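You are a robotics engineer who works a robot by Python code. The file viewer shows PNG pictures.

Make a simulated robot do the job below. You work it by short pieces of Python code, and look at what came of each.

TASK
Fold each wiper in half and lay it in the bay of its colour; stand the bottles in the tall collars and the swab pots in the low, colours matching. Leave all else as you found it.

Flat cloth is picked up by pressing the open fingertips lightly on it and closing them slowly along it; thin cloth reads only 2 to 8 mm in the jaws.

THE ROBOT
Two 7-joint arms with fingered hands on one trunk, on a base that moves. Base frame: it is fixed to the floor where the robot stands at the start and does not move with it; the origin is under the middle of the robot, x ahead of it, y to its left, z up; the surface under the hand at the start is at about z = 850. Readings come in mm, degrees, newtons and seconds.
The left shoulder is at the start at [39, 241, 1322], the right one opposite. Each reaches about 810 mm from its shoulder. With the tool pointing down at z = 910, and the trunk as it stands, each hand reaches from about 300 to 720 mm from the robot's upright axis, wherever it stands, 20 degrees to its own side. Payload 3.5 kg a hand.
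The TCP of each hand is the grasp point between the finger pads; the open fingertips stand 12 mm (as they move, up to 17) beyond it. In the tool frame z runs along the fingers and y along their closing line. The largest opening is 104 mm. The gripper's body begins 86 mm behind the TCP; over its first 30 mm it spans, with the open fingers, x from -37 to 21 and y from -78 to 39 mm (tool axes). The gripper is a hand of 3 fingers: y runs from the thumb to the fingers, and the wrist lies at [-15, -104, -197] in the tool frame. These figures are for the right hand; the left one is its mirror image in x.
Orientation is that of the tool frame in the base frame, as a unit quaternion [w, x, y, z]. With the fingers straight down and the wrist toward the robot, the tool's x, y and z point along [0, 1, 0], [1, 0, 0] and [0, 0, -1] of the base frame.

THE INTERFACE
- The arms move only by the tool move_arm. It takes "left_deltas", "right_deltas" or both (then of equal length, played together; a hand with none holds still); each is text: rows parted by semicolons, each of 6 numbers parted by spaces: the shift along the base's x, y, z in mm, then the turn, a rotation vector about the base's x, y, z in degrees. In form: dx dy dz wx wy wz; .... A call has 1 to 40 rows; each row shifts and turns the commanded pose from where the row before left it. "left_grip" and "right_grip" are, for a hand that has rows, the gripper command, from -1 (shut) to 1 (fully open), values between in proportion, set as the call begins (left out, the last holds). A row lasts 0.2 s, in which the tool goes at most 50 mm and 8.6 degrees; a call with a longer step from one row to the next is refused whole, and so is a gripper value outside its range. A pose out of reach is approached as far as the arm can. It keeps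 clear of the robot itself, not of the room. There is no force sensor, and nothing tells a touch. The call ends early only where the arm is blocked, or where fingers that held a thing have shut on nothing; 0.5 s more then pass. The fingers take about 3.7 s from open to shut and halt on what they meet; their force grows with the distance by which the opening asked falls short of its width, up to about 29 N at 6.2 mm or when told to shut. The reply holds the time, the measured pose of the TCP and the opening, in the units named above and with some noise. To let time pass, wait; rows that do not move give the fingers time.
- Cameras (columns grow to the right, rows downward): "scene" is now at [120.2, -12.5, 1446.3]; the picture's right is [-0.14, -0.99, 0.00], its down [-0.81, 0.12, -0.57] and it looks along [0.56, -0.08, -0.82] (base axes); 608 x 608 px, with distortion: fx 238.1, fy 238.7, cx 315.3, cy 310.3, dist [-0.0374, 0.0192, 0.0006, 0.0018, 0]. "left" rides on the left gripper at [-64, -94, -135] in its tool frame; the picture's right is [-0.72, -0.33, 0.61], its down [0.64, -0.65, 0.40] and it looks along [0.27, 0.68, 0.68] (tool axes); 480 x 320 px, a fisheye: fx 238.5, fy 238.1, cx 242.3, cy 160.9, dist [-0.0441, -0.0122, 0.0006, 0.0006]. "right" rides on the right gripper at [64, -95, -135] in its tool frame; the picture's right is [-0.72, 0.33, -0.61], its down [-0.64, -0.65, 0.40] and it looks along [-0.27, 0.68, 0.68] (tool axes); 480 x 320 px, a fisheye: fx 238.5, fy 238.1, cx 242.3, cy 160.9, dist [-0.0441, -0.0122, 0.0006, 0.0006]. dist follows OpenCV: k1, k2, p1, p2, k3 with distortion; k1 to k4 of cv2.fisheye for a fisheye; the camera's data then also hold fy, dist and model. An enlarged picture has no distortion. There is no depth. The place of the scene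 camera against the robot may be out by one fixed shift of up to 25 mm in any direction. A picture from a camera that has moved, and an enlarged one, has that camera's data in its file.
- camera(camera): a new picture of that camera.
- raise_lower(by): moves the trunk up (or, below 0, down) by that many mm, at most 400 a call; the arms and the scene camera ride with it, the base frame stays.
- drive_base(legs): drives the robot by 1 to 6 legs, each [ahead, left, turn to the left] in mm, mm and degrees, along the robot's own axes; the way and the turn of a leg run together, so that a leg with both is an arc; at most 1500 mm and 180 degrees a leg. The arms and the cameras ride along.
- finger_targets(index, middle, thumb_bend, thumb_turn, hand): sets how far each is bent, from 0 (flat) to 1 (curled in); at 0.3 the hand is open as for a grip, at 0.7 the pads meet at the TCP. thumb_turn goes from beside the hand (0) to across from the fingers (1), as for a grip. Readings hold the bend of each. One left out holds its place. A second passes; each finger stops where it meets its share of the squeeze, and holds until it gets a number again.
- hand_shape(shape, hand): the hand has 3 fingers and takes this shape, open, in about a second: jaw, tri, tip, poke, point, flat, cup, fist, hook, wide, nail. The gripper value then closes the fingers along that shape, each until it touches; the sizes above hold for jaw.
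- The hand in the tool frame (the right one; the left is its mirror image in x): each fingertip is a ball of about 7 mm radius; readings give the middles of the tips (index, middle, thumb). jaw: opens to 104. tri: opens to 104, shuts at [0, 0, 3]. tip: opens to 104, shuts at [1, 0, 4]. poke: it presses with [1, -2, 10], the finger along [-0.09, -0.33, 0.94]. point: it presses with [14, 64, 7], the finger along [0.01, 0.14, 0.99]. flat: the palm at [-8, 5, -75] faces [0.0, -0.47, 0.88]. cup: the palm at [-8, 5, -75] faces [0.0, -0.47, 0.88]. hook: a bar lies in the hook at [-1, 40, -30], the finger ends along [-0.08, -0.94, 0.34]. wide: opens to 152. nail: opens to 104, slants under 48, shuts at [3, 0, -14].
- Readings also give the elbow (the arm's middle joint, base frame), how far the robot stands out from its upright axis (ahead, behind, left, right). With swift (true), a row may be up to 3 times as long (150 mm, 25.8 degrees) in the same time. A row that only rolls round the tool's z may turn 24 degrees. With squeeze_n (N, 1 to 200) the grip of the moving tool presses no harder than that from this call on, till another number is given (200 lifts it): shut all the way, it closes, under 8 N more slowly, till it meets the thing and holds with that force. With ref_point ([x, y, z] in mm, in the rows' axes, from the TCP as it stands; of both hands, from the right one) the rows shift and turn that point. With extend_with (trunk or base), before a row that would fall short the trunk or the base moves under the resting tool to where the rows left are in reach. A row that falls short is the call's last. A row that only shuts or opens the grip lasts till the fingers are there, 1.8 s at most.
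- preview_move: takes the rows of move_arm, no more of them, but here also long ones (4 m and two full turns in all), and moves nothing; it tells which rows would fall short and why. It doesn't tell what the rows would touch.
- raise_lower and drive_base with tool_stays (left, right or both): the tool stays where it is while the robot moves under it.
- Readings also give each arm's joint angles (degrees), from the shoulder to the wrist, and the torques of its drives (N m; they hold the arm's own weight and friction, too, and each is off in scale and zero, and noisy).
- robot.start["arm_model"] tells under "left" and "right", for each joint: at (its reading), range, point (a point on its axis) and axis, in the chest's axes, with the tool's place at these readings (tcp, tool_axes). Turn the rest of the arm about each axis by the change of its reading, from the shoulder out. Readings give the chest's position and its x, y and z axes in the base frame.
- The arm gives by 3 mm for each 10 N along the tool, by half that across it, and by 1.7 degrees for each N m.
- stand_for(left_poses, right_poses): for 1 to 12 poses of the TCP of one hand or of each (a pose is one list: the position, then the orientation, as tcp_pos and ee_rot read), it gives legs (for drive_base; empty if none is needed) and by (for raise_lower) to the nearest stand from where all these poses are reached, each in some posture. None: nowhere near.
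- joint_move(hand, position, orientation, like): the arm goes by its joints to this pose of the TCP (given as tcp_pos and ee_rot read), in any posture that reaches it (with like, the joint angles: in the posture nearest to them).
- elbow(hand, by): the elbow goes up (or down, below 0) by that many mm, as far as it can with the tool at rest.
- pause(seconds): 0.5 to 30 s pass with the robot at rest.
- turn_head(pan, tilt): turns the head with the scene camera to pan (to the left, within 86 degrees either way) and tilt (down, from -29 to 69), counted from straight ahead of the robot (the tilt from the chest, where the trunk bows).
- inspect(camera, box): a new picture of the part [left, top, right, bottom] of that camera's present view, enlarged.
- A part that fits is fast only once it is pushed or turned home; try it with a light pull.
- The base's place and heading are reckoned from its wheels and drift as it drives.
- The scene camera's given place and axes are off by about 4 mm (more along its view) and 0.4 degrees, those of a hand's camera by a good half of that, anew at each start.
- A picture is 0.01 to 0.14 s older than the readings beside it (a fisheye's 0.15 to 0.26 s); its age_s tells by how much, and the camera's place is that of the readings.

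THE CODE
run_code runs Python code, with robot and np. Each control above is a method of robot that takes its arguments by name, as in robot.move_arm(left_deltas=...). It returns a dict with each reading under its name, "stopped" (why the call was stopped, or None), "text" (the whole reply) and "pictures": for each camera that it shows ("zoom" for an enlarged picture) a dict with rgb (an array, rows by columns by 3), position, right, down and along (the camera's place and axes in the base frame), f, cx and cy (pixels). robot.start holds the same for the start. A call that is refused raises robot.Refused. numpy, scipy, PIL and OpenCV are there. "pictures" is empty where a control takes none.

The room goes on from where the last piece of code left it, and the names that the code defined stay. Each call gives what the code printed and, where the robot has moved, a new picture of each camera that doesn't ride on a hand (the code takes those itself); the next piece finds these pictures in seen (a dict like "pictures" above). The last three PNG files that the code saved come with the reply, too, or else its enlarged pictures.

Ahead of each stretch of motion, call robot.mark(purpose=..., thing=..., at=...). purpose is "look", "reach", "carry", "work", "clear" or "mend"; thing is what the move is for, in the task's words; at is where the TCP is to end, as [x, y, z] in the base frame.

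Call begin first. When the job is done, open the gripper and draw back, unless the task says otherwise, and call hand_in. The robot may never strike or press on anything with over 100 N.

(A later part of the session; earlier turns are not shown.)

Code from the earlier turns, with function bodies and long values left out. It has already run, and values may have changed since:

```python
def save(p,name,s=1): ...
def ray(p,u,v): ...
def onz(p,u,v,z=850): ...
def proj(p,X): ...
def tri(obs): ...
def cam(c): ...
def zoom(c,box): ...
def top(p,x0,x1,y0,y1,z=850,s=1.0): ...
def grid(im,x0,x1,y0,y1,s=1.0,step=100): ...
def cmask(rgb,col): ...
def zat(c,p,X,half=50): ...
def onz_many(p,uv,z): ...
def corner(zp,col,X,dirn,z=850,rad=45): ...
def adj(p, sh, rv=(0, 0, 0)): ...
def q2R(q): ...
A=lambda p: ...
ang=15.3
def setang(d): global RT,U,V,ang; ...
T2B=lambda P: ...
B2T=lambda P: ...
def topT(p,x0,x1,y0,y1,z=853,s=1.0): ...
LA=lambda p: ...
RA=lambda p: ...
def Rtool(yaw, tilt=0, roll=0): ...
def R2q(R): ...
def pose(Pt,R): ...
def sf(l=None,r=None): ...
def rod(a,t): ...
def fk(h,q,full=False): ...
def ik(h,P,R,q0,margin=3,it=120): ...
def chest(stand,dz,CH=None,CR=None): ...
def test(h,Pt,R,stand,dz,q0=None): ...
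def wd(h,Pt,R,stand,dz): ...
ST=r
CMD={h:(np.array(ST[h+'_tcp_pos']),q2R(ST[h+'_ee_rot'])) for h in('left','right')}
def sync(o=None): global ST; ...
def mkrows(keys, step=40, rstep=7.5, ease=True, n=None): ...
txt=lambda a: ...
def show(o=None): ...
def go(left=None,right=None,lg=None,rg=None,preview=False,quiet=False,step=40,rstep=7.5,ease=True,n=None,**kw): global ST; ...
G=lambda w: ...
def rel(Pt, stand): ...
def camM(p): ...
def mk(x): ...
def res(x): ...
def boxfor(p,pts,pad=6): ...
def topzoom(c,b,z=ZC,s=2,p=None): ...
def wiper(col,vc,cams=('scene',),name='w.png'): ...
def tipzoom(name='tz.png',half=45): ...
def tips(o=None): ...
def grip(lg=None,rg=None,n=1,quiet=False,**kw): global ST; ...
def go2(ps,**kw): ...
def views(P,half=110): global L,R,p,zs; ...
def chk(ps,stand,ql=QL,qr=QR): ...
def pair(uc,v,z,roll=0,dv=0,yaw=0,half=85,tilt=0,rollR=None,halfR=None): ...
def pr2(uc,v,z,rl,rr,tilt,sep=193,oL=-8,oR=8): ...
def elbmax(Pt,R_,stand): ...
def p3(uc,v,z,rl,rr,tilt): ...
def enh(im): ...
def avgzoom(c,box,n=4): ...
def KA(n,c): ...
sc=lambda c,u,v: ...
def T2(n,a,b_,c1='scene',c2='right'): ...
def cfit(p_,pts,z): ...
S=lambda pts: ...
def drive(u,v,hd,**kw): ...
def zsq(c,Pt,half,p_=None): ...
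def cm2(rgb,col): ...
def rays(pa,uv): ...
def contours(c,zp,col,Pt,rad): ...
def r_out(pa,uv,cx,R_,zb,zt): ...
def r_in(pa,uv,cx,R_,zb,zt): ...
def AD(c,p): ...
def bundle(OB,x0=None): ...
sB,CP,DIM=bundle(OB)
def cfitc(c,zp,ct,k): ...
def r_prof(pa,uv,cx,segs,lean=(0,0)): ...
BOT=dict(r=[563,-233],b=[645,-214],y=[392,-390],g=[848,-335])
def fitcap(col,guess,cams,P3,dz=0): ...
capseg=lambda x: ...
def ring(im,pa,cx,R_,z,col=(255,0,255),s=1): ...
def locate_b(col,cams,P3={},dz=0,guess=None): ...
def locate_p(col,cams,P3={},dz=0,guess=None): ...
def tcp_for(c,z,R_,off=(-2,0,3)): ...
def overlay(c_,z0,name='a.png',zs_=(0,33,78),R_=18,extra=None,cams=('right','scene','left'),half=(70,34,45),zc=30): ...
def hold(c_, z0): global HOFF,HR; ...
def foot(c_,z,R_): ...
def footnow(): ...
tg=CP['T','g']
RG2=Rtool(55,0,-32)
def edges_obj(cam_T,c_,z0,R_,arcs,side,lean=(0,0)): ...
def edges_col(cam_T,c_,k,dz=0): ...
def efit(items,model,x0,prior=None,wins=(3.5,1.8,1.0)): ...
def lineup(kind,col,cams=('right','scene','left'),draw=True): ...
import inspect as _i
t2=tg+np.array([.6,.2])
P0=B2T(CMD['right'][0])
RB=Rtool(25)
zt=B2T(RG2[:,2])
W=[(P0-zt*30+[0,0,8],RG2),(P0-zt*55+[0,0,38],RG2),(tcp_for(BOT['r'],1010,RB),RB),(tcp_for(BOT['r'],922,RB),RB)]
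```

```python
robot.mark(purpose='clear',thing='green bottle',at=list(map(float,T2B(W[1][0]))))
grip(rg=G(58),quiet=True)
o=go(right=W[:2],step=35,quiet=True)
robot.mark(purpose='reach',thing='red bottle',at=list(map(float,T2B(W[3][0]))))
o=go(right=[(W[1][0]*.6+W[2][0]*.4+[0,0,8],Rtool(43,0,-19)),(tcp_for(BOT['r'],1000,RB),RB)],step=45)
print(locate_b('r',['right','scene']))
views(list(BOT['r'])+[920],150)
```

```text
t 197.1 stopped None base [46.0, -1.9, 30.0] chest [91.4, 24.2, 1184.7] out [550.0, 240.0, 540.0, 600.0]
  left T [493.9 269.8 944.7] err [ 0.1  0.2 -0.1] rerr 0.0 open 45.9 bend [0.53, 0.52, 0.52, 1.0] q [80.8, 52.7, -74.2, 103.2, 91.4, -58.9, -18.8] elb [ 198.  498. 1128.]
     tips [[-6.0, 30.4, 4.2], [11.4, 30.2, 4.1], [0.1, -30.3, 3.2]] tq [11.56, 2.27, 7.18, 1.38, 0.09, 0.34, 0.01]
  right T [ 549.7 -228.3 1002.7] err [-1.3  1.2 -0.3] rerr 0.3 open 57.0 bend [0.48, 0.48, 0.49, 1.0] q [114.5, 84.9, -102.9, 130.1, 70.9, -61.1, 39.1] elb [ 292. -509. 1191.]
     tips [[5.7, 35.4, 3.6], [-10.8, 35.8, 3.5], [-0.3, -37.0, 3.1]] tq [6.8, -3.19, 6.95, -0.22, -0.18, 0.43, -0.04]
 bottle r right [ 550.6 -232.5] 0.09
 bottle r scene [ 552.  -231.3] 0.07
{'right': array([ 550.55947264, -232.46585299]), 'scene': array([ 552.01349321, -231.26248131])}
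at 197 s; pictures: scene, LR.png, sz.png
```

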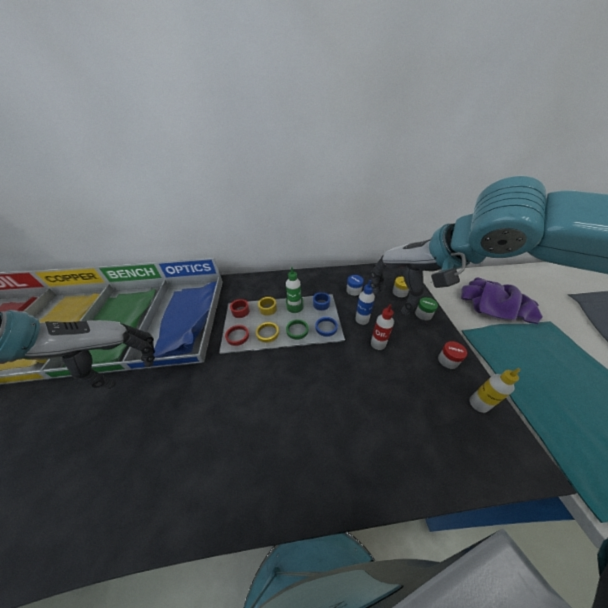

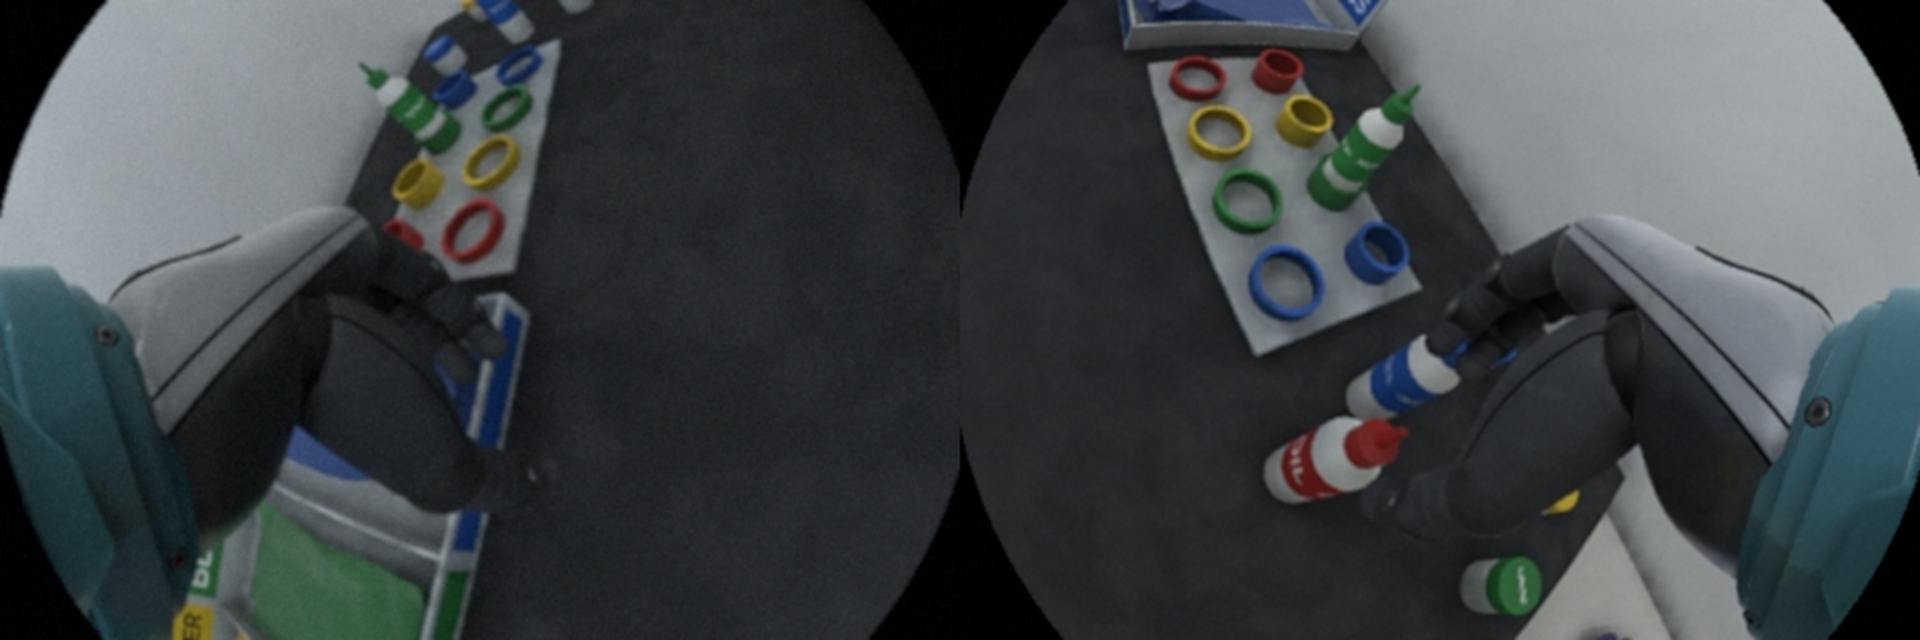

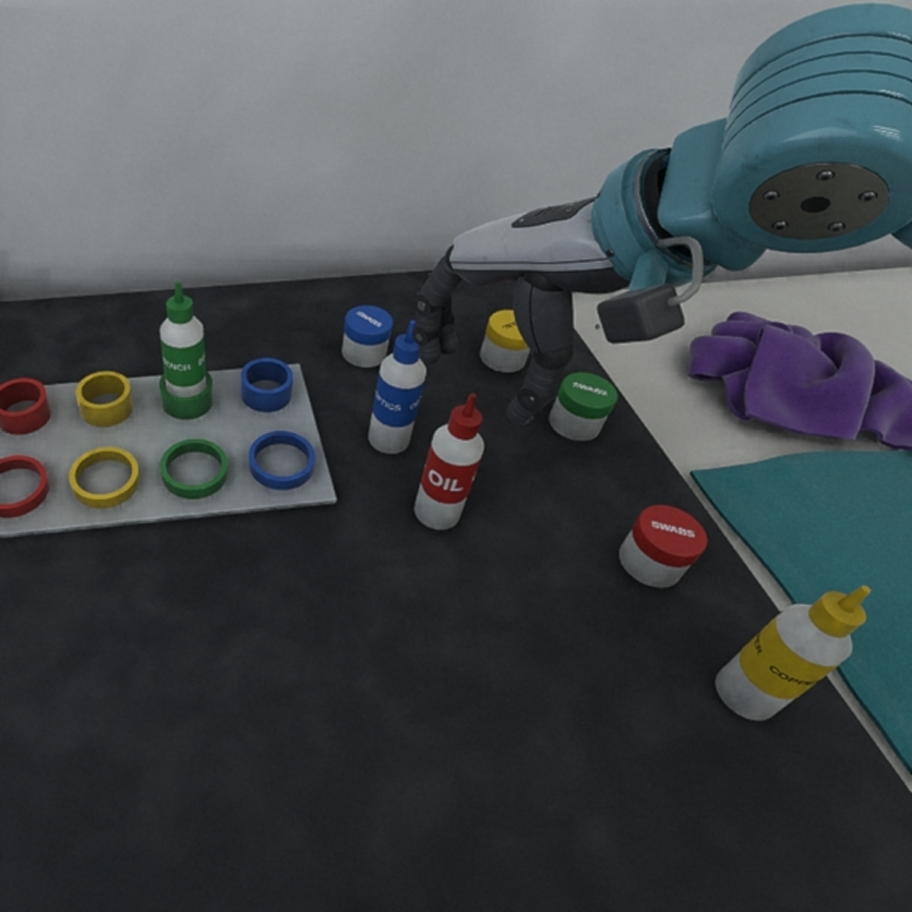

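```python
cr=np.array([551.0,-232.2])
Pg=tcp_for(cr,922,RB)
robot.mark(purpose='reach',thing='red bottle',at=list(map(float,T2B(Pg))))
go(right=[(Pg,RB)],step=28)
grip(rg=-1,n=1,squeeze_n=14)
print(locate_b('r',['scene','right']))
views(list(cr)+[920],70)
```

```text
t 198.3 stopped None base [46.0, -2.0, 30.0] chest [91.3, 24.0, 1184.7] out [550.0, 240.0, 540.0, 600.0]
  left T [493.8 269.5 944.9] err [-0.  -0.1  0.1] rerr 0.0 open 45.9 bend [0.53, 0.52, 0.52, 1.0] q [80.8, 52.6, -74.2, 103.2, 91.4, -58.9, -18.8] elb [ 198.  498. 1128.]
     tips [[-6.0, 30.4, 4.2], [11.4, 30.2, 4.1], [0.1, -30.3, 3.2]] tq [10.85, 2.54, 7.12, 1.47, 0.11, 0.41, -0.02]
  right T [ 549.5 -230.2  924.7] err [-0.7  0.2 -0.3] rerr 0.2 open 57.0 bend [0.48, 0.48, 0.49, 1.0] q [103.3, 84.0, -108.4, 128.8, 56.0, -50.1, 45.6] elb [ 297. -508. 1178.]
     tips [[5.7, 35.4, 3.6], [-10.8, 35.8, 3.5], [-0.3, -37.0, 3.1]] tq [6.63, -0.44, 6.63, 0.8, -0.19, 0.51, -0.02]
t 200.2 stopped None base [46.0, -2.0, 30.0] chest [91.3, 24.0, 1184.7] out [550.0, 240.0, 540.0, 600.0]
  left T [493.9 269.6 944.8] err [0. 0. 0.] rerr 0.0 open 45.9 bend [0.53, 0.52, 0.52, 1.0] q [80.8, 52.6, -74.2, 103.2, 91.4, -58.9, -18.8] elb [ 198.  498. 1128.]
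     tips [[-6.0, 30.4, 4.2], [11.4, 30.2, 4.1], [0.1, -30.3, 3.2]] tq [11.39, 2.23, 7.15, 1.51, 0.11, 0.44, -0.01]
  right T [ 549.4 -230.3  924.5] err [-0.7  0.  -0.5] rerr 0.3 open 29.2 bend [0.61, 0.6, 0.57, 1.0] q [103.3, 84.0, -108.5, 128.8, 56.0, -50.1, 45.6] elb [ 297. -508. 1178.]
     tips [[6.0, 18.7, 4.2], [-10.8, 20.7, 4.1], [-0.6, -24.2, 2.8]] tq [6.84, -1.01, 7.12, 0.55, -0.23, 0.53, 0.01]
 bottle r scene [ 549.6 -233.2] 0.16
 bottle r right [ 548.8 -234.2] 0.13
{'scene': array([ 549.55327374, -233.18833736]), 'right': array([ 548.84292696, -234.21637137])}
at 200 s; pictures: scene, LR.png, sz.png
```

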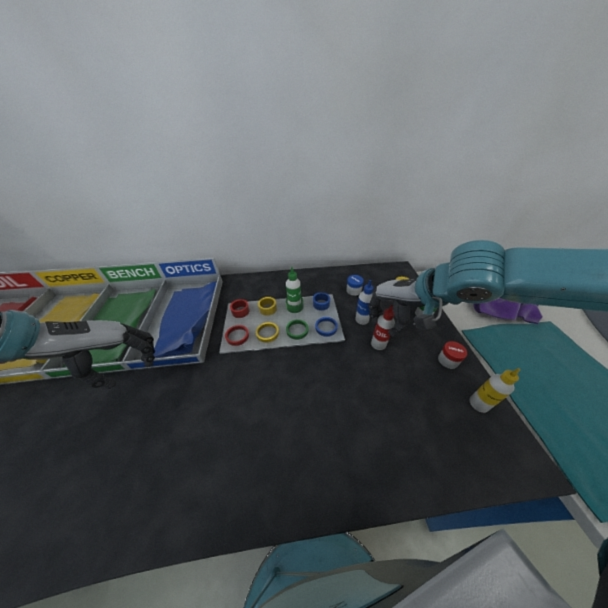

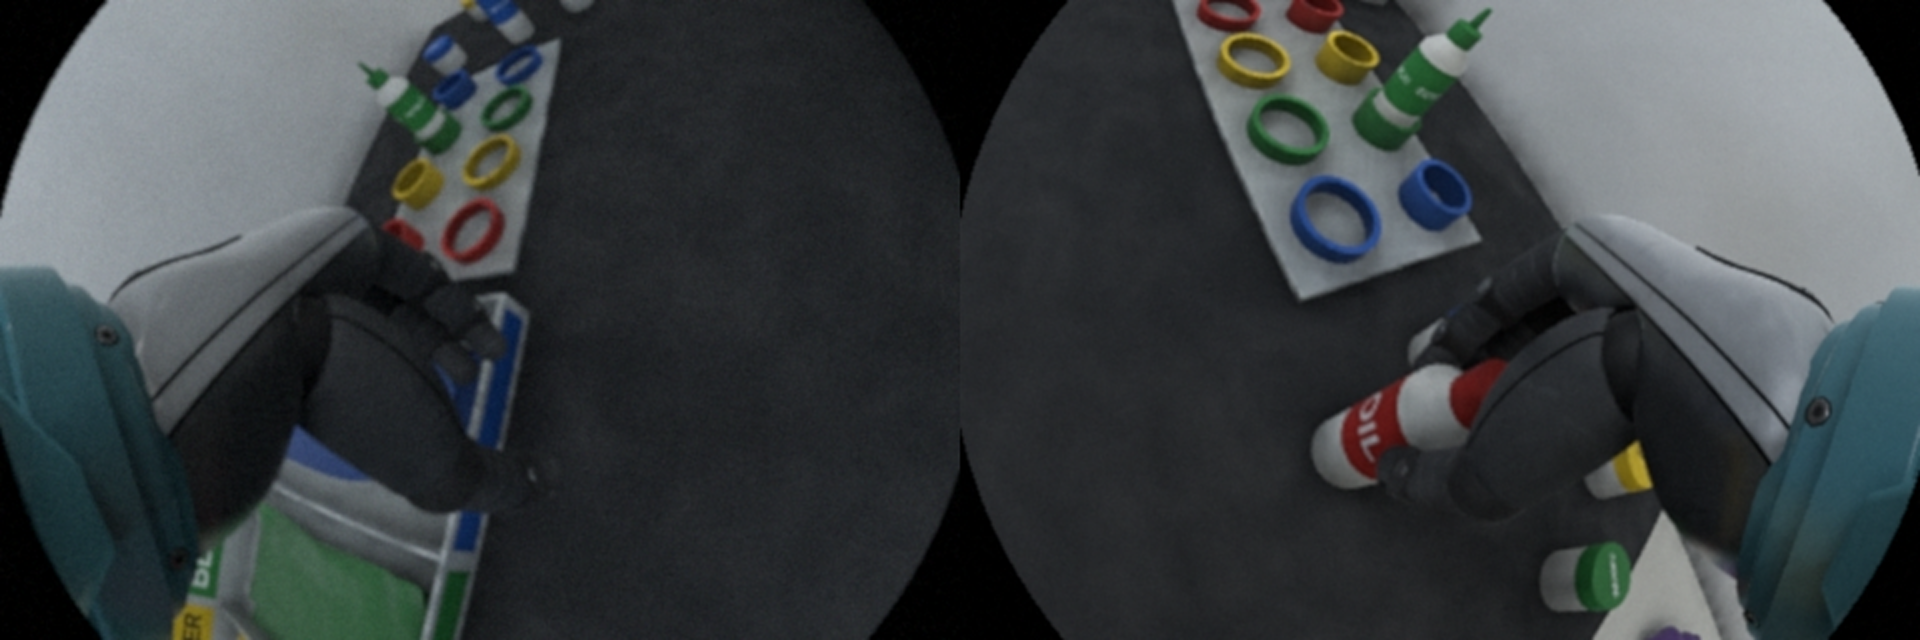

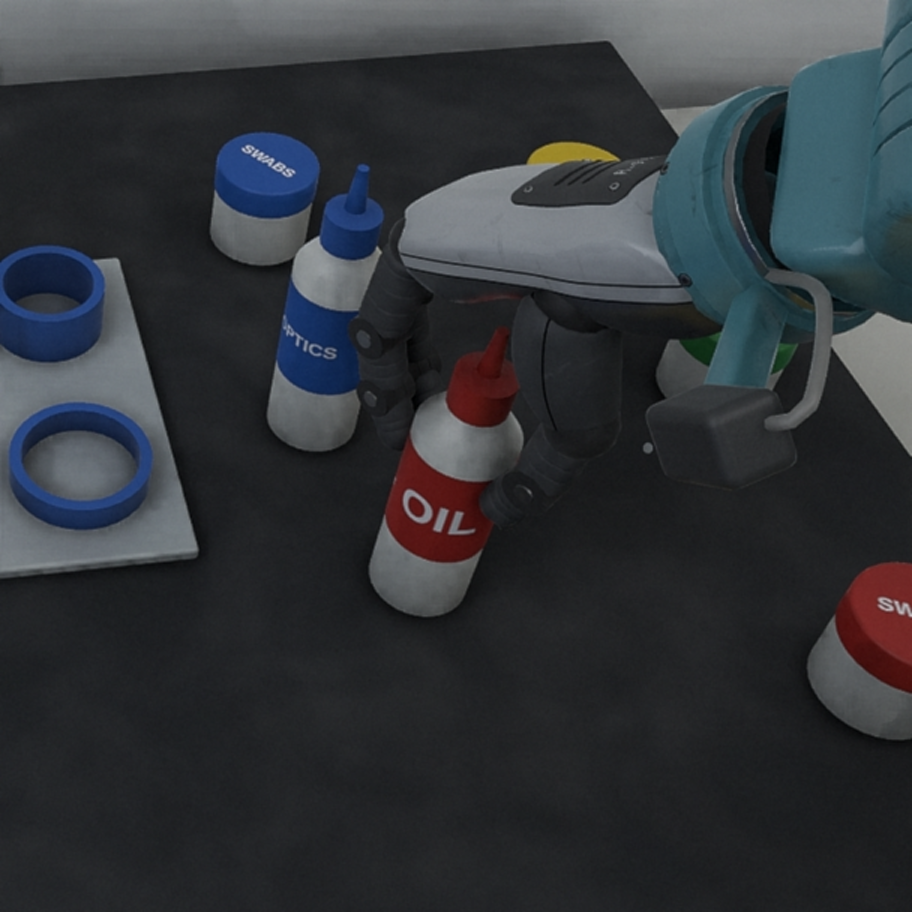

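```python
hold(np.array([549.8,-232.8]),852)
tr=CP['T','r'];RT=Rtool(35)
W=[foot([549.8,-230],880,RB),foot([565,-150],905,RB),foot([635,45],910,RT),foot(tr-[6,3],905,RT),foot(tr,890,RT)]
o=go(right=W,preview=True)
if 'every row is in reach' in o['text']:
    robot.mark(purpose='carry',thing='red bottle',at=list(map(float,T2B(foot(tr,856,RT)[0]))))
    go(right=W,step=38)
    x=lineup('T','r')
```

```text
Traceback (most recent call last):
  File "code93", line 4, in <module>
    o=go(right=W,preview=True)
  File "code12", line 44, in go
    o=robot.preview_move(**a);print(len(next(iter(rows.values()))),'rows:',o['text']);return o
Refused: deltas must be text of numbers, spaces and semicolons
at 200 s; pictures: none, as the robot has not moved
```

```python
print(HOFF,[w[0] for w in W])
rows,end=mkrows({'right':[(T2B(p),R) for p,R in W]});print(txt(rows['right']))
```

```text
[-2.70793521 -0.70388672 72.48848971] [array([ 552.34456695, -228.83657889,  807.51151029]), array([ 567.54456695, -148.83657889,  832.51151029]), array([637.70793521,  45.70388672, 837.51151029]), array([704.47150314, 103.52753578, 832.51151029]), array([710.47150314, 106.52753578, 817.51151029])]
-18.623 0.005 -16.465 0.000 0.000 0.000; -36.656 0.041 -32.680 0.000 0.000 0.000; -35.877 0.083 -32.348 0.000 0.000 0.000; -35.107 0.126 -32.017 0.000 0.000 0.000; -34.345 0.169 -31.688 0.000 0.000 0.000; -33.591 0.213 -31.360 0.000 0.000 0.000; -32.845 0.258 -31.033 0.000 0.000 0.000; -32.107 0.304 -30.707 0.000 0.000 0.000; -31.378 0.350 -30.383 0.000 0.000 0.000; -30.657 0.397 -30.060 0.000 0.000 0.000; -29.944 0.445 -29.738 0.000 0.000 0.000; -29.240 0.493 -29.418 0.000 0.000 0.000; -28.544 0.542 -29.098 0.000 0.000 0.000; -27.856 0.592 -28.781 0.000 0.000 0.000; -27.176 0.643 -28.464 0.000 0.000 0.000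; -26.505 0.694 -28.149 0.000 0.000 0.000; -25.841 0.747 -27.835 0.000 0.000 0.000; -25.186 0.800 -27.523 0.000 0.000 0.000; -24.540 0.853 -27.211 0.000 0.000 0.000; -23.901 0.908 -26.901 0.000 0.000 0.000; -23.271 0.963 -26.593 0.000 0.000 0.000; -22.649 1.019 -26.285 0.000 0.000 0.000; -22.035 1.075 -25.979 0.000 0.000 0.000; -21.430 1.132 -25.675 0.000 0.000 0.000; -20.832 1.190 -25.371 0.000 0.000 0.000; -20.243 1.249 -25.069 0.000 0.000 0.000; -19.663 1.309 -24.768 0.000 0.000 0.000; -19.090 1.369 -24.469 0.000 0.000 0.000; -18.526 1.430 -24.171 0.000 0.000 0.000; -17.970 1.492 -23.874 0.000 0.000 0.000; -17.422 1.554 -23.578 0.000 0.000 0.000; -16.882 1.617 -23.284 0.000 0.000 0.000; -16.351 1.681 -22.991 0.000 0.000 0.000; -15.828 1.746 -22.699 0.000 0.000 0.000; -15.313 1.811 -22.409 0.000 0.000 0.000; -14.807 1.878 -22.120 0.000 0.000 0.000; -14.309 1.944 -21.832 0.000 0.000 0.000; -13.819 2.012 -21.546 0.000 0.000 0.000; -13.337 2.080 -21.261 0.000 0.000 0.000; -12.863 2.149 -20.977 0.000 0.000 0.000; -12.398 2.219 -20.694 0.000 0.000 0.000; -11.941 2.290 -20.413 0.000 0.000 0.000; -11.492 2.361 -20.133 0.000 0.000 0.000; -11.052 2.433 -19.855 0.000 0.000 0.000; -10.619 2.506 -19.577 0.000 0.000 0.000; -10.195 2.579 -19.302 0.000 0.000 0.000; -9.779 2.653 -19.027 0.000 0.000 0.000; -9.372 2.728 -18.754 0.000 0.000 0.000; -8.973 2.804 -18.482 0.000 0.000 0.000; -8.581 2.881 -18.211 0.000 0.000 0.000; -8.199 2.958 -17.941 0.000 0.000 0.000; -7.824 3.036 -17.673 0.000 0.000 0.000; -7.458 3.114 -17.406 0.000 0.000 0.000; -7.100 3.194 -17.141 0.000 0.000 0.000; -6.750 3.274 -16.877 0.000 0.000 0.000; -6.408 3.354 -16.614 0.000 0.000 0.000; -6.075 3.436 -16.352 0.000 0.000 0.000; -5.750 3.518 -16.092 0.000 0.000 0.000; -5.433 3.601 -15.833 0.000 0.000 0.000; -5.124 3.685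 -15.575 0.000 0.000 0.000; -4.824 3.770 -15.319 0.000 0.000 0.000; -4.532 3.855 -15.064 0.000 0.000 0.000; -4.248 3.941 -14.810 0.000 0.000 0.000; -3.973 4.027 -14.558 0.000 0.000 0.000; -3.705 4.115 -14.307 0.000 0.000 0.000; -3.446 4.203 -14.057 0.000 0.000 0.000; -3.195 4.292 -13.808 0.000 0.000 0.000; -2.953 4.382 -13.561 0.000 0.000 0.000; -2.718 4.472 -13.315 0.000 0.000 0.000; -2.492 4.563 -13.071 0.000 0.000 0.000; -2.274 4.655 -12.827 0.000 0.000 0.000; -2.065 4.748 -12.585 0.000 0.000 0.000; -1.863 4.841 -12.345 0.000 0.000 0.000; -1.670 4.935 -12.105 0.000 0.000 0.000; -1.485 5.030 -11.867 0.000 0.000 0.000; -1.309 5.125 -11.631 0.000 0.000 0.000; -1.140 5.221 -11.395 0.000 0.000 0.000; -0.980 5.318 -11.161 0.000 0.000 0.000; -0.828 5.416 -10.928 0.000 0.000 0.000; -0.685 5.515 -10.697 0.000 0.000 0.000; -0.549 5.614 -10.467 0.000 0.000 0.000; -0.422 5.714 -10.238 0.000 0.000 0.000; -0.303 5.814 -10.010 0.000 0.000 0.000; -0.193 5.916 -9.784 0.000 0.000 0.000; -0.090 6.018 -9.559 0.000 0.000 0.000; 1.832 8.394 -9.473 0.000 0.000 0.000; 10.465 19.443 -9.295 0.000 0.000 0.000; 14.279 25.300 -7.297 0.000 0.000 0.000; 11.826 24.174 -3.341 0.000 0.000 0.121; 9.847 22.344 -1.151 0.000 0.000 1.196; 10.392 22.849 -0.987 0.000 0.000 1.196; 10.400 23.265 -0.827 0.000 0.000 1.196; 9.870 23.591 -0.672 0.000 0.000 1.196; 8.802 23.826 -0.521 0.000 0.000 1.196; 7.197 23.972 -0.376 0.000 0.000 1.196; 5.054 24.028 -0.236 0.000 0.000 1.196; 2.374 23.993 -0.100 0.000 0.000 1.196; -1.206 25.493 0.148 0.000 0.000 0.311; -4.801 28.083 0.812 0.000 0.000 0.000; -6.157 25.042 1.724 0.000 0.000 0.000; -5.231 16.160 4.124 0.000 0.000 0.000; -2.142 4.225 13.188 0.000 0.000 0.000
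at 200 s; pictures: none, as the robot has not moved
```

```python
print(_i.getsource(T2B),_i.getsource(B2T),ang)
import dis
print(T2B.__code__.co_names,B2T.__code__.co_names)
# names that the helpers use as globals
used=set()
import types
def names(co):
    s=set(co.co_names)
    for k in co.co_consts:
        if isinstance(k,types.CodeType): s|=names(k)
    return s
for k,v in list(globals().items()):
    if isinstance(v,types.FunctionType) and v.__globals__ is globals():
        for n_ in names(v.__code__):
            if n_ in globals() and not callable(globals()[n_]) and not isinstance(globals()[n_],types.ModuleType): used.add((n_,k))
from collections import defaultdict
dd=defaultdict(list)
for a_,b_ in used: dd[a_].append(b_)
print(dict(dd))
```

```text
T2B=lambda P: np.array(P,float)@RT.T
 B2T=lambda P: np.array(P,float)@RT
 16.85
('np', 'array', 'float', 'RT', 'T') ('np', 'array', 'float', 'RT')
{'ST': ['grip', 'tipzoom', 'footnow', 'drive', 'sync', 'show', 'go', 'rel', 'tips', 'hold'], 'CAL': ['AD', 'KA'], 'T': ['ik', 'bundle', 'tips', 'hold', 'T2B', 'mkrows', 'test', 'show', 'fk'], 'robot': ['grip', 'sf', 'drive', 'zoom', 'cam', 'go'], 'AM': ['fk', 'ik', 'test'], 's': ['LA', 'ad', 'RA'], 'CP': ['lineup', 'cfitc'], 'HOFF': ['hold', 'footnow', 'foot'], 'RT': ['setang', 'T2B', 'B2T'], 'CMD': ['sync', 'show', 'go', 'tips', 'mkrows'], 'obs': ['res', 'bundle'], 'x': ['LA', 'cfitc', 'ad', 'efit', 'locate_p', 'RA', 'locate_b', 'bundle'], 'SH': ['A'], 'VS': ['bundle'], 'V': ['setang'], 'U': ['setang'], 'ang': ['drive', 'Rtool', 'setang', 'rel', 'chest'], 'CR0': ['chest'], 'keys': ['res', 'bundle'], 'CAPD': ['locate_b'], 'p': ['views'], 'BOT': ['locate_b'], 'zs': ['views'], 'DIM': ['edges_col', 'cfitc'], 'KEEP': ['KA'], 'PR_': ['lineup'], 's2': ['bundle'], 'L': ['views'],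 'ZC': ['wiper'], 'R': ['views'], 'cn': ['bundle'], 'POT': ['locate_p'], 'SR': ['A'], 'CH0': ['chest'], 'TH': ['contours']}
at 200 s; pictures: none, as the robot has not moved
```

```python
setang(16.85)
print(RT, B2T(ST['right_tcp_pos']), footnow())
RK=Rtool(35)
W=[foot([549.8,-230],880,RB),foot([565,-150],905,RB),foot([635,45],910,RK),foot(tr-[6,3],905,RK),foot(tr,890,RK)]
print([w[0].round() for w in W])
o=go(right=W,preview=True)
```

```text
[[ 0.95706691 -0.28986711  0.        ]
 [ 0.28986711  0.95706691  0.        ]
 [ 0.          0.          1.        ]] [ 549.41798117 -230.3477414   924.5       ] [ 549.8 -232.8  852. ]
[array([ 549., -227.,  952.]), array([ 564., -147.,  977.]), array([634.,  48., 982.]), array([701., 105., 977.]), array([707., 108., 962.])]
12 rows: every row is in reach
right fingertips at the last pose, as now bent (base frame): [[651.0, 328.0, 958.0], [665.0, 318.0, 958.0], [629.0, 290.0, 959.0]]
at 200 s; pictures: scene
```

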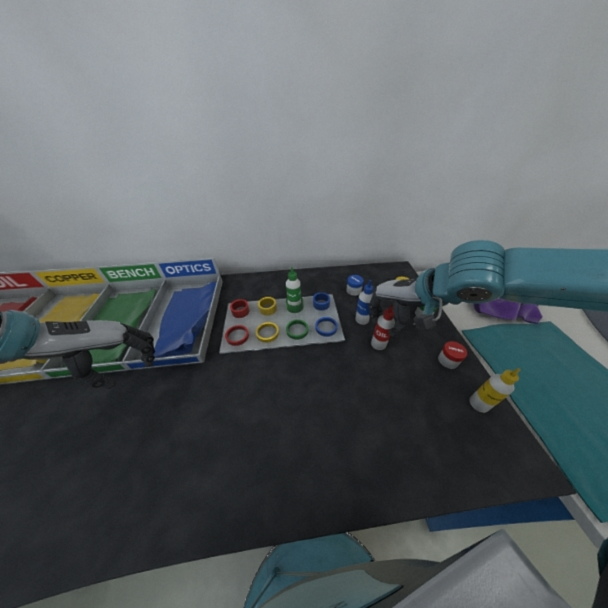

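```python
robot.mark(purpose='carry',thing='red bottle',at=list(map(float,T2B(foot(tr,856,RK)[0]))))
go(right=W,step=38)
xx=lineup('T','r');print(footnow(),tr)
```

```text
t 203.3 stopped None base [46.0, -2.0, 30.0] chest [91.1, 23.8, 1185.8] out [740.0, 240.0, 530.0, 340.0]
  left T [493.9 269.5 944.7] err [ 0.1 -0.1 -0.1] rerr 0.0 open 45.9 bend [0.53, 0.52, 0.52, 1.0] q [80.7, 52.6, -74.3, 103.1, 91.4, -58.7, -18.9] elb [ 198.  498. 1128.]
     tips [[-6.0, 30.4, 4.2], [11.4, 30.2, 4.1], [0.1, -30.3, 3.2]] tq [11.22, 2.35, 7.03, 1.56, 0.14, 0.37, -0.02]
  right T [705.8 109.  961.8] err [-1.   0.5 -0.7] rerr 0.2 open 28.1 bend [0.6, 0.6, 0.58, 1.0] q [100.4, 11.0, -99.8, 59.1, 76.5, -50.7, 34.5] elb [ 470. -191. 1189.]
     tips [[6.0, 18.7, 4.2], [-10.8, 20.7, 4.1], [-1.0, -22.7, 2.8]] tq [16.26, -0.1, 6.25, -0.32, -0.27, 0.72, 0.06]
  right collar seen off by [-1.3 -1.8 -1.1] fit 0.08 93
  scene collar seen off by [ 0.4  0.1 -0.5] fit 0.13 101
  left collar seen off by [ 8.7 -6.5 -5.7] fit 0.18 55
  foot - collar [0.5 1.6] z 891.5 (reckoned 889.3) lean deg [-1.5 -0.4] fit 0.09 218
[706.96830458 106.40043235 889.31334861] [707.76356792 105.82364906]
at 203 s; pictures: scene, a.png
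```

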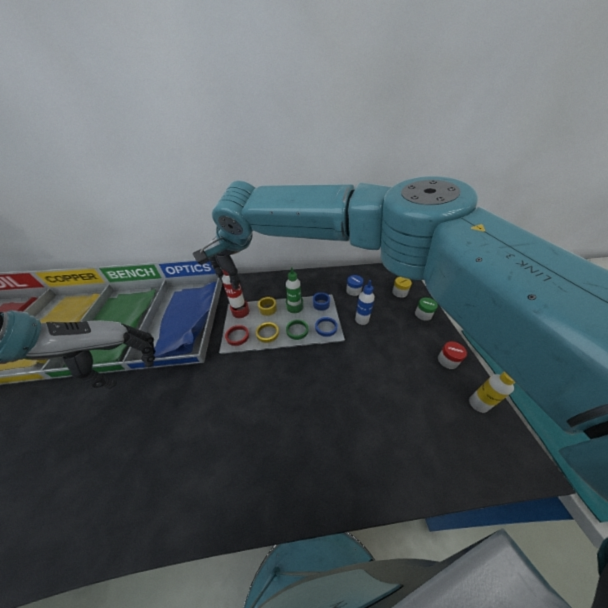

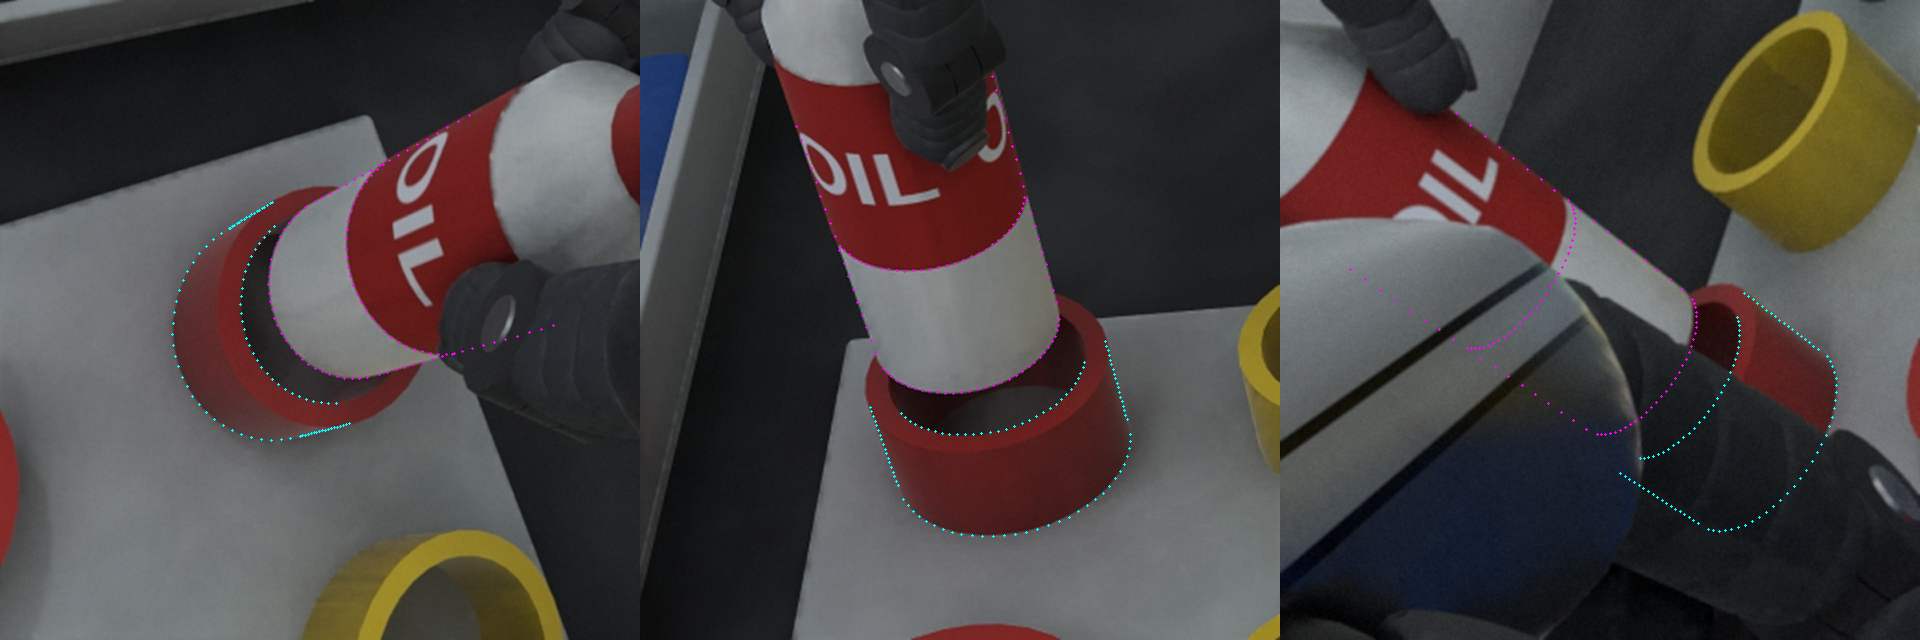

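```python
xx=lineup('T','r',cams=('right','scene'))
d=xx[:2]-tr;print(d)
if np.linalg.norm(d)<3.5:
    t2=tr-d+[0.2,0]
    zs_=890-(xx[2]-857.3)+.5
    print(zs_)
    go(right=[foot(t2,883,RK),foot(t2,zs_,RK)],step=8)
    print(footnow())
    views(list(tr)+[880],70)
```

```text
right collar seen off by [-1.3 -1.8 -1.1] fit 0.09 94
  scene collar seen off by [ 0.4  0.1 -0.6] fit 0.14 101
  foot - collar [0.6 1.6] z 891.4 (reckoned 889.3) lean deg [-1.4 -0.4] fit 0.09 186
[0.62279888 1.64072902]
856.4416790288861
t 204.7 stopped None base [46.0, -2.0, 30.0] chest [90.7, 23.7, 1185.9] out [730.0, 240.0, 530.0, 340.0]
  left T [493.7 269.7 945. ] err [-0.2  0.1  0.2] rerr 0.0 open 45.9 bend [0.53, 0.52, 0.52, 1.0] q [80.7, 52.6, -74.2, 103.1, 91.4, -58.7, -18.9] elb [ 198.  498. 1128.]
     tips [[-6.0, 30.4, 4.2], [11.4, 30.2, 4.1], [0.1, -30.3, 3.2]] tq [10.8, 2.13, 6.8, 1.39, 0.09, 0.46, 0.01]
  right T [705.9 107.5 930.5] err [-0.5  0.7  1.6] rerr 0.3 open 27.4 bend [0.6, 0.6, 0.58, 1.0] q [97.1, 10.9, -100.4, 58.3, 74.0, -47.8, 34.8] elb [ 469. -191. 1171.]
     tips [[6.2, 19.7, 4.1], [-10.8, 20.7, 4.1], [0.5, -24.0, 2.8]] tq [14.12, -0.7, 5.74, -0.48, -0.09, 0.38, -0.09]
[707.05750012 104.92243453 858.0133732 ]
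at 205 s; pictures: scene, a.png, LR.png, sz.png
```

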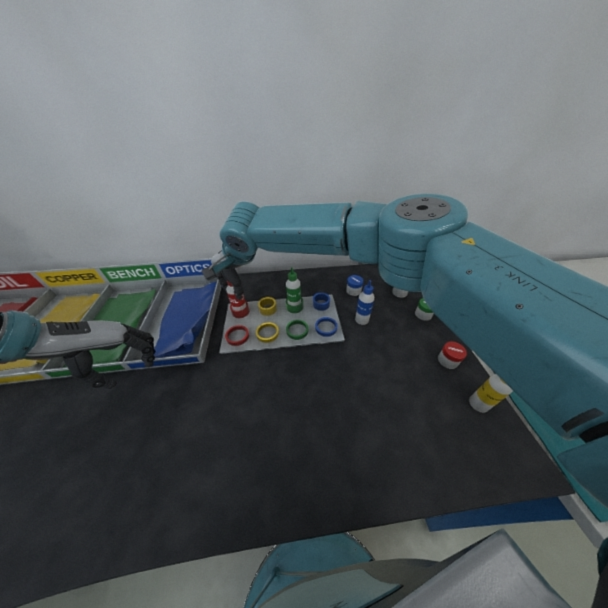

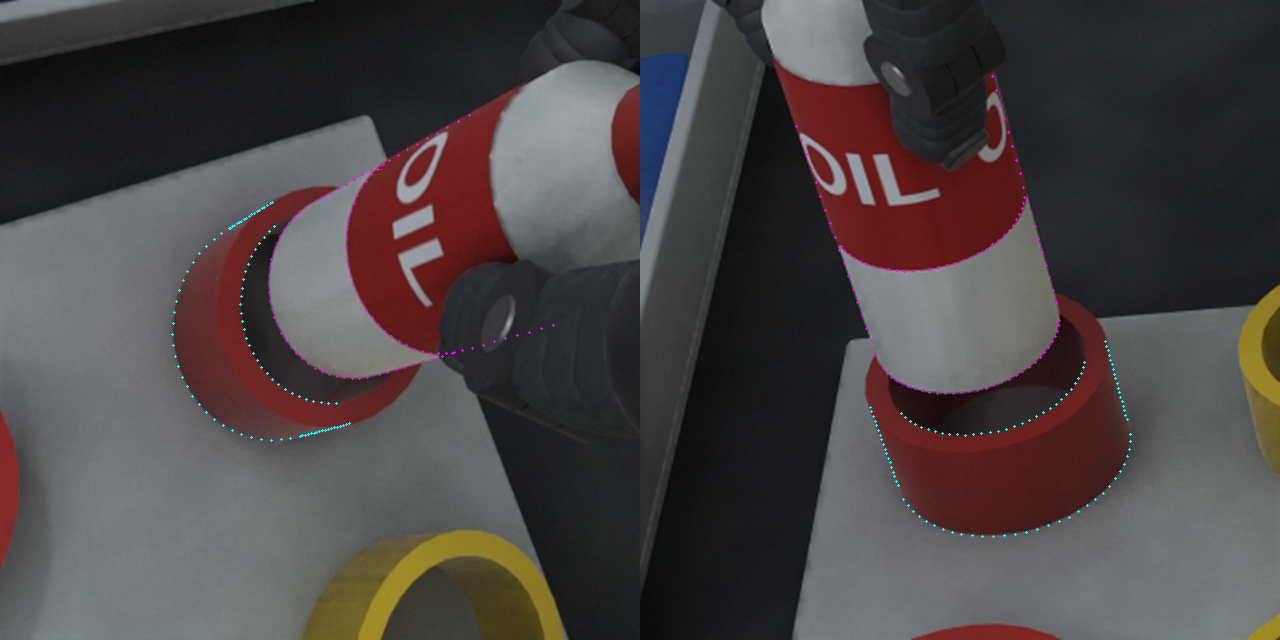

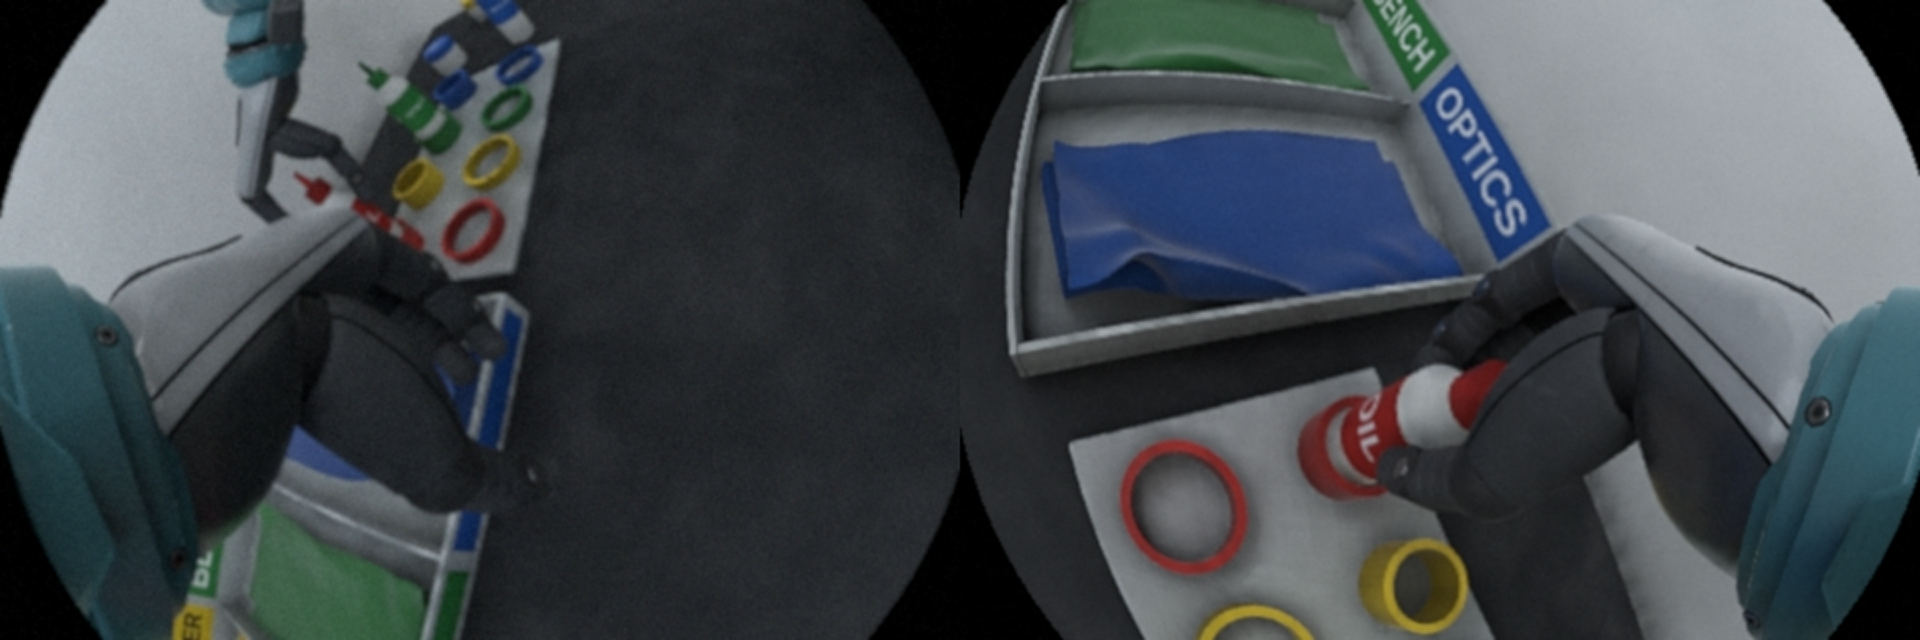

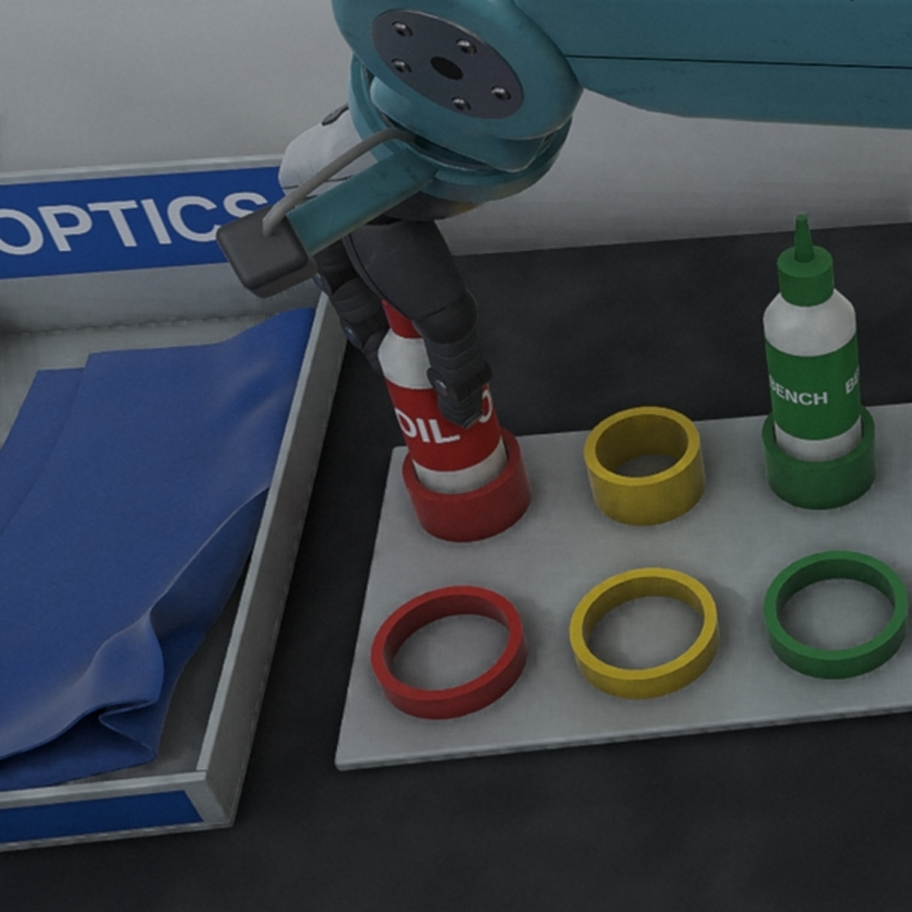

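```python
def leave(thing,nxt,Pn,Rn,op,zup,via=None,op2=None):
    P0=B2T(CMD['right'][0]);R0=CMD['right'][1]
    Pu=np.r_[P0[:2],zup]
    Wn=([(np.array(v_,float),Rv) for v_,Rv in via] if via else [])+[(Pn,Rn)]
    o=go(right=[(Pu,R0)]+Wn,preview=True)
    if 'every row is in reach' not in o['text']: return False
    robot.mark(purpose='clear',thing=thing,at=list(map(float,T2B(Pu))))
    grip(rg=G(op),quiet=True)
    o=go(right=[(Pu,R0)],step=35,quiet=True)
    if o['stopped']: return False
    robot.mark(purpose='reach',thing=nxt,at=list(map(float,T2B(Pn))))
    o=go(right=Wn,step=45,rg=None if op2 is None else G(op2))
    return not o['stopped']
if leave('red bottle','blue bottle',tcp_for(BOT['b'],1000,RB),RB,56,1008,via=[([650,-40,1016],Rtool(30))]):
    lb=locate_b('b',['right','scene'])
    views(list(BOT['b'])+[920],150)
```

```text
12 rows: every row is in reach
right fingertips at the last pose, as now bent (base frame): [[679.0, -2.0, 999.0], [691.0, -15.0, 999.0], [651.0, -36.0, 1000.0]]
t 209.7 stopped None base [46.0, -2.0, 30.0] chest [90.9, 23.8, 1186.1] out [600.0, 240.0, 530.0, 580.0]
  left T [493.8 269.7 944.7] err [-0.1  0.1 -0.1] rerr 0.0 open 45.9 bend [0.53, 0.52, 0.52, 1.0] q [80.6, 52.6, -74.3, 103.1, 91.4, -58.7, -19.0] elb [ 198.  498. 1128.]
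     tips [[-6.0, 30.4, 4.2], [11.4, 30.2, 4.1], [0.1, -30.3, 3.2]] tq [11.89, 2.0, 6.97, 1.51, 0.08, 0.43, 0.0]
  right T [ 634.  -213.5 1003.3] err [-1.   0.5  0.3] rerr 0.1 open 54.8 bend [0.48, 0.48, 0.5, 1.0] q [111.7, 71.1, -102.8, 110.2, 75.0, -56.3, 33.1] elb [ 352. -473. 1206.]
     tips [[6.4, 35.0, 4.1], [-10.7, 34.8, 4.0], [-0.2, -36.1, 3.3]] tq [9.35, -2.61, 7.53, -0.32, -0.25, 0.45, 0.07]
 bottle b right [ 634.6 -216.6] 0.1
 bottle b scene [ 636.  -215.6] 0.08
at 210 s; pictures: scene, LR.png, sz.png
```

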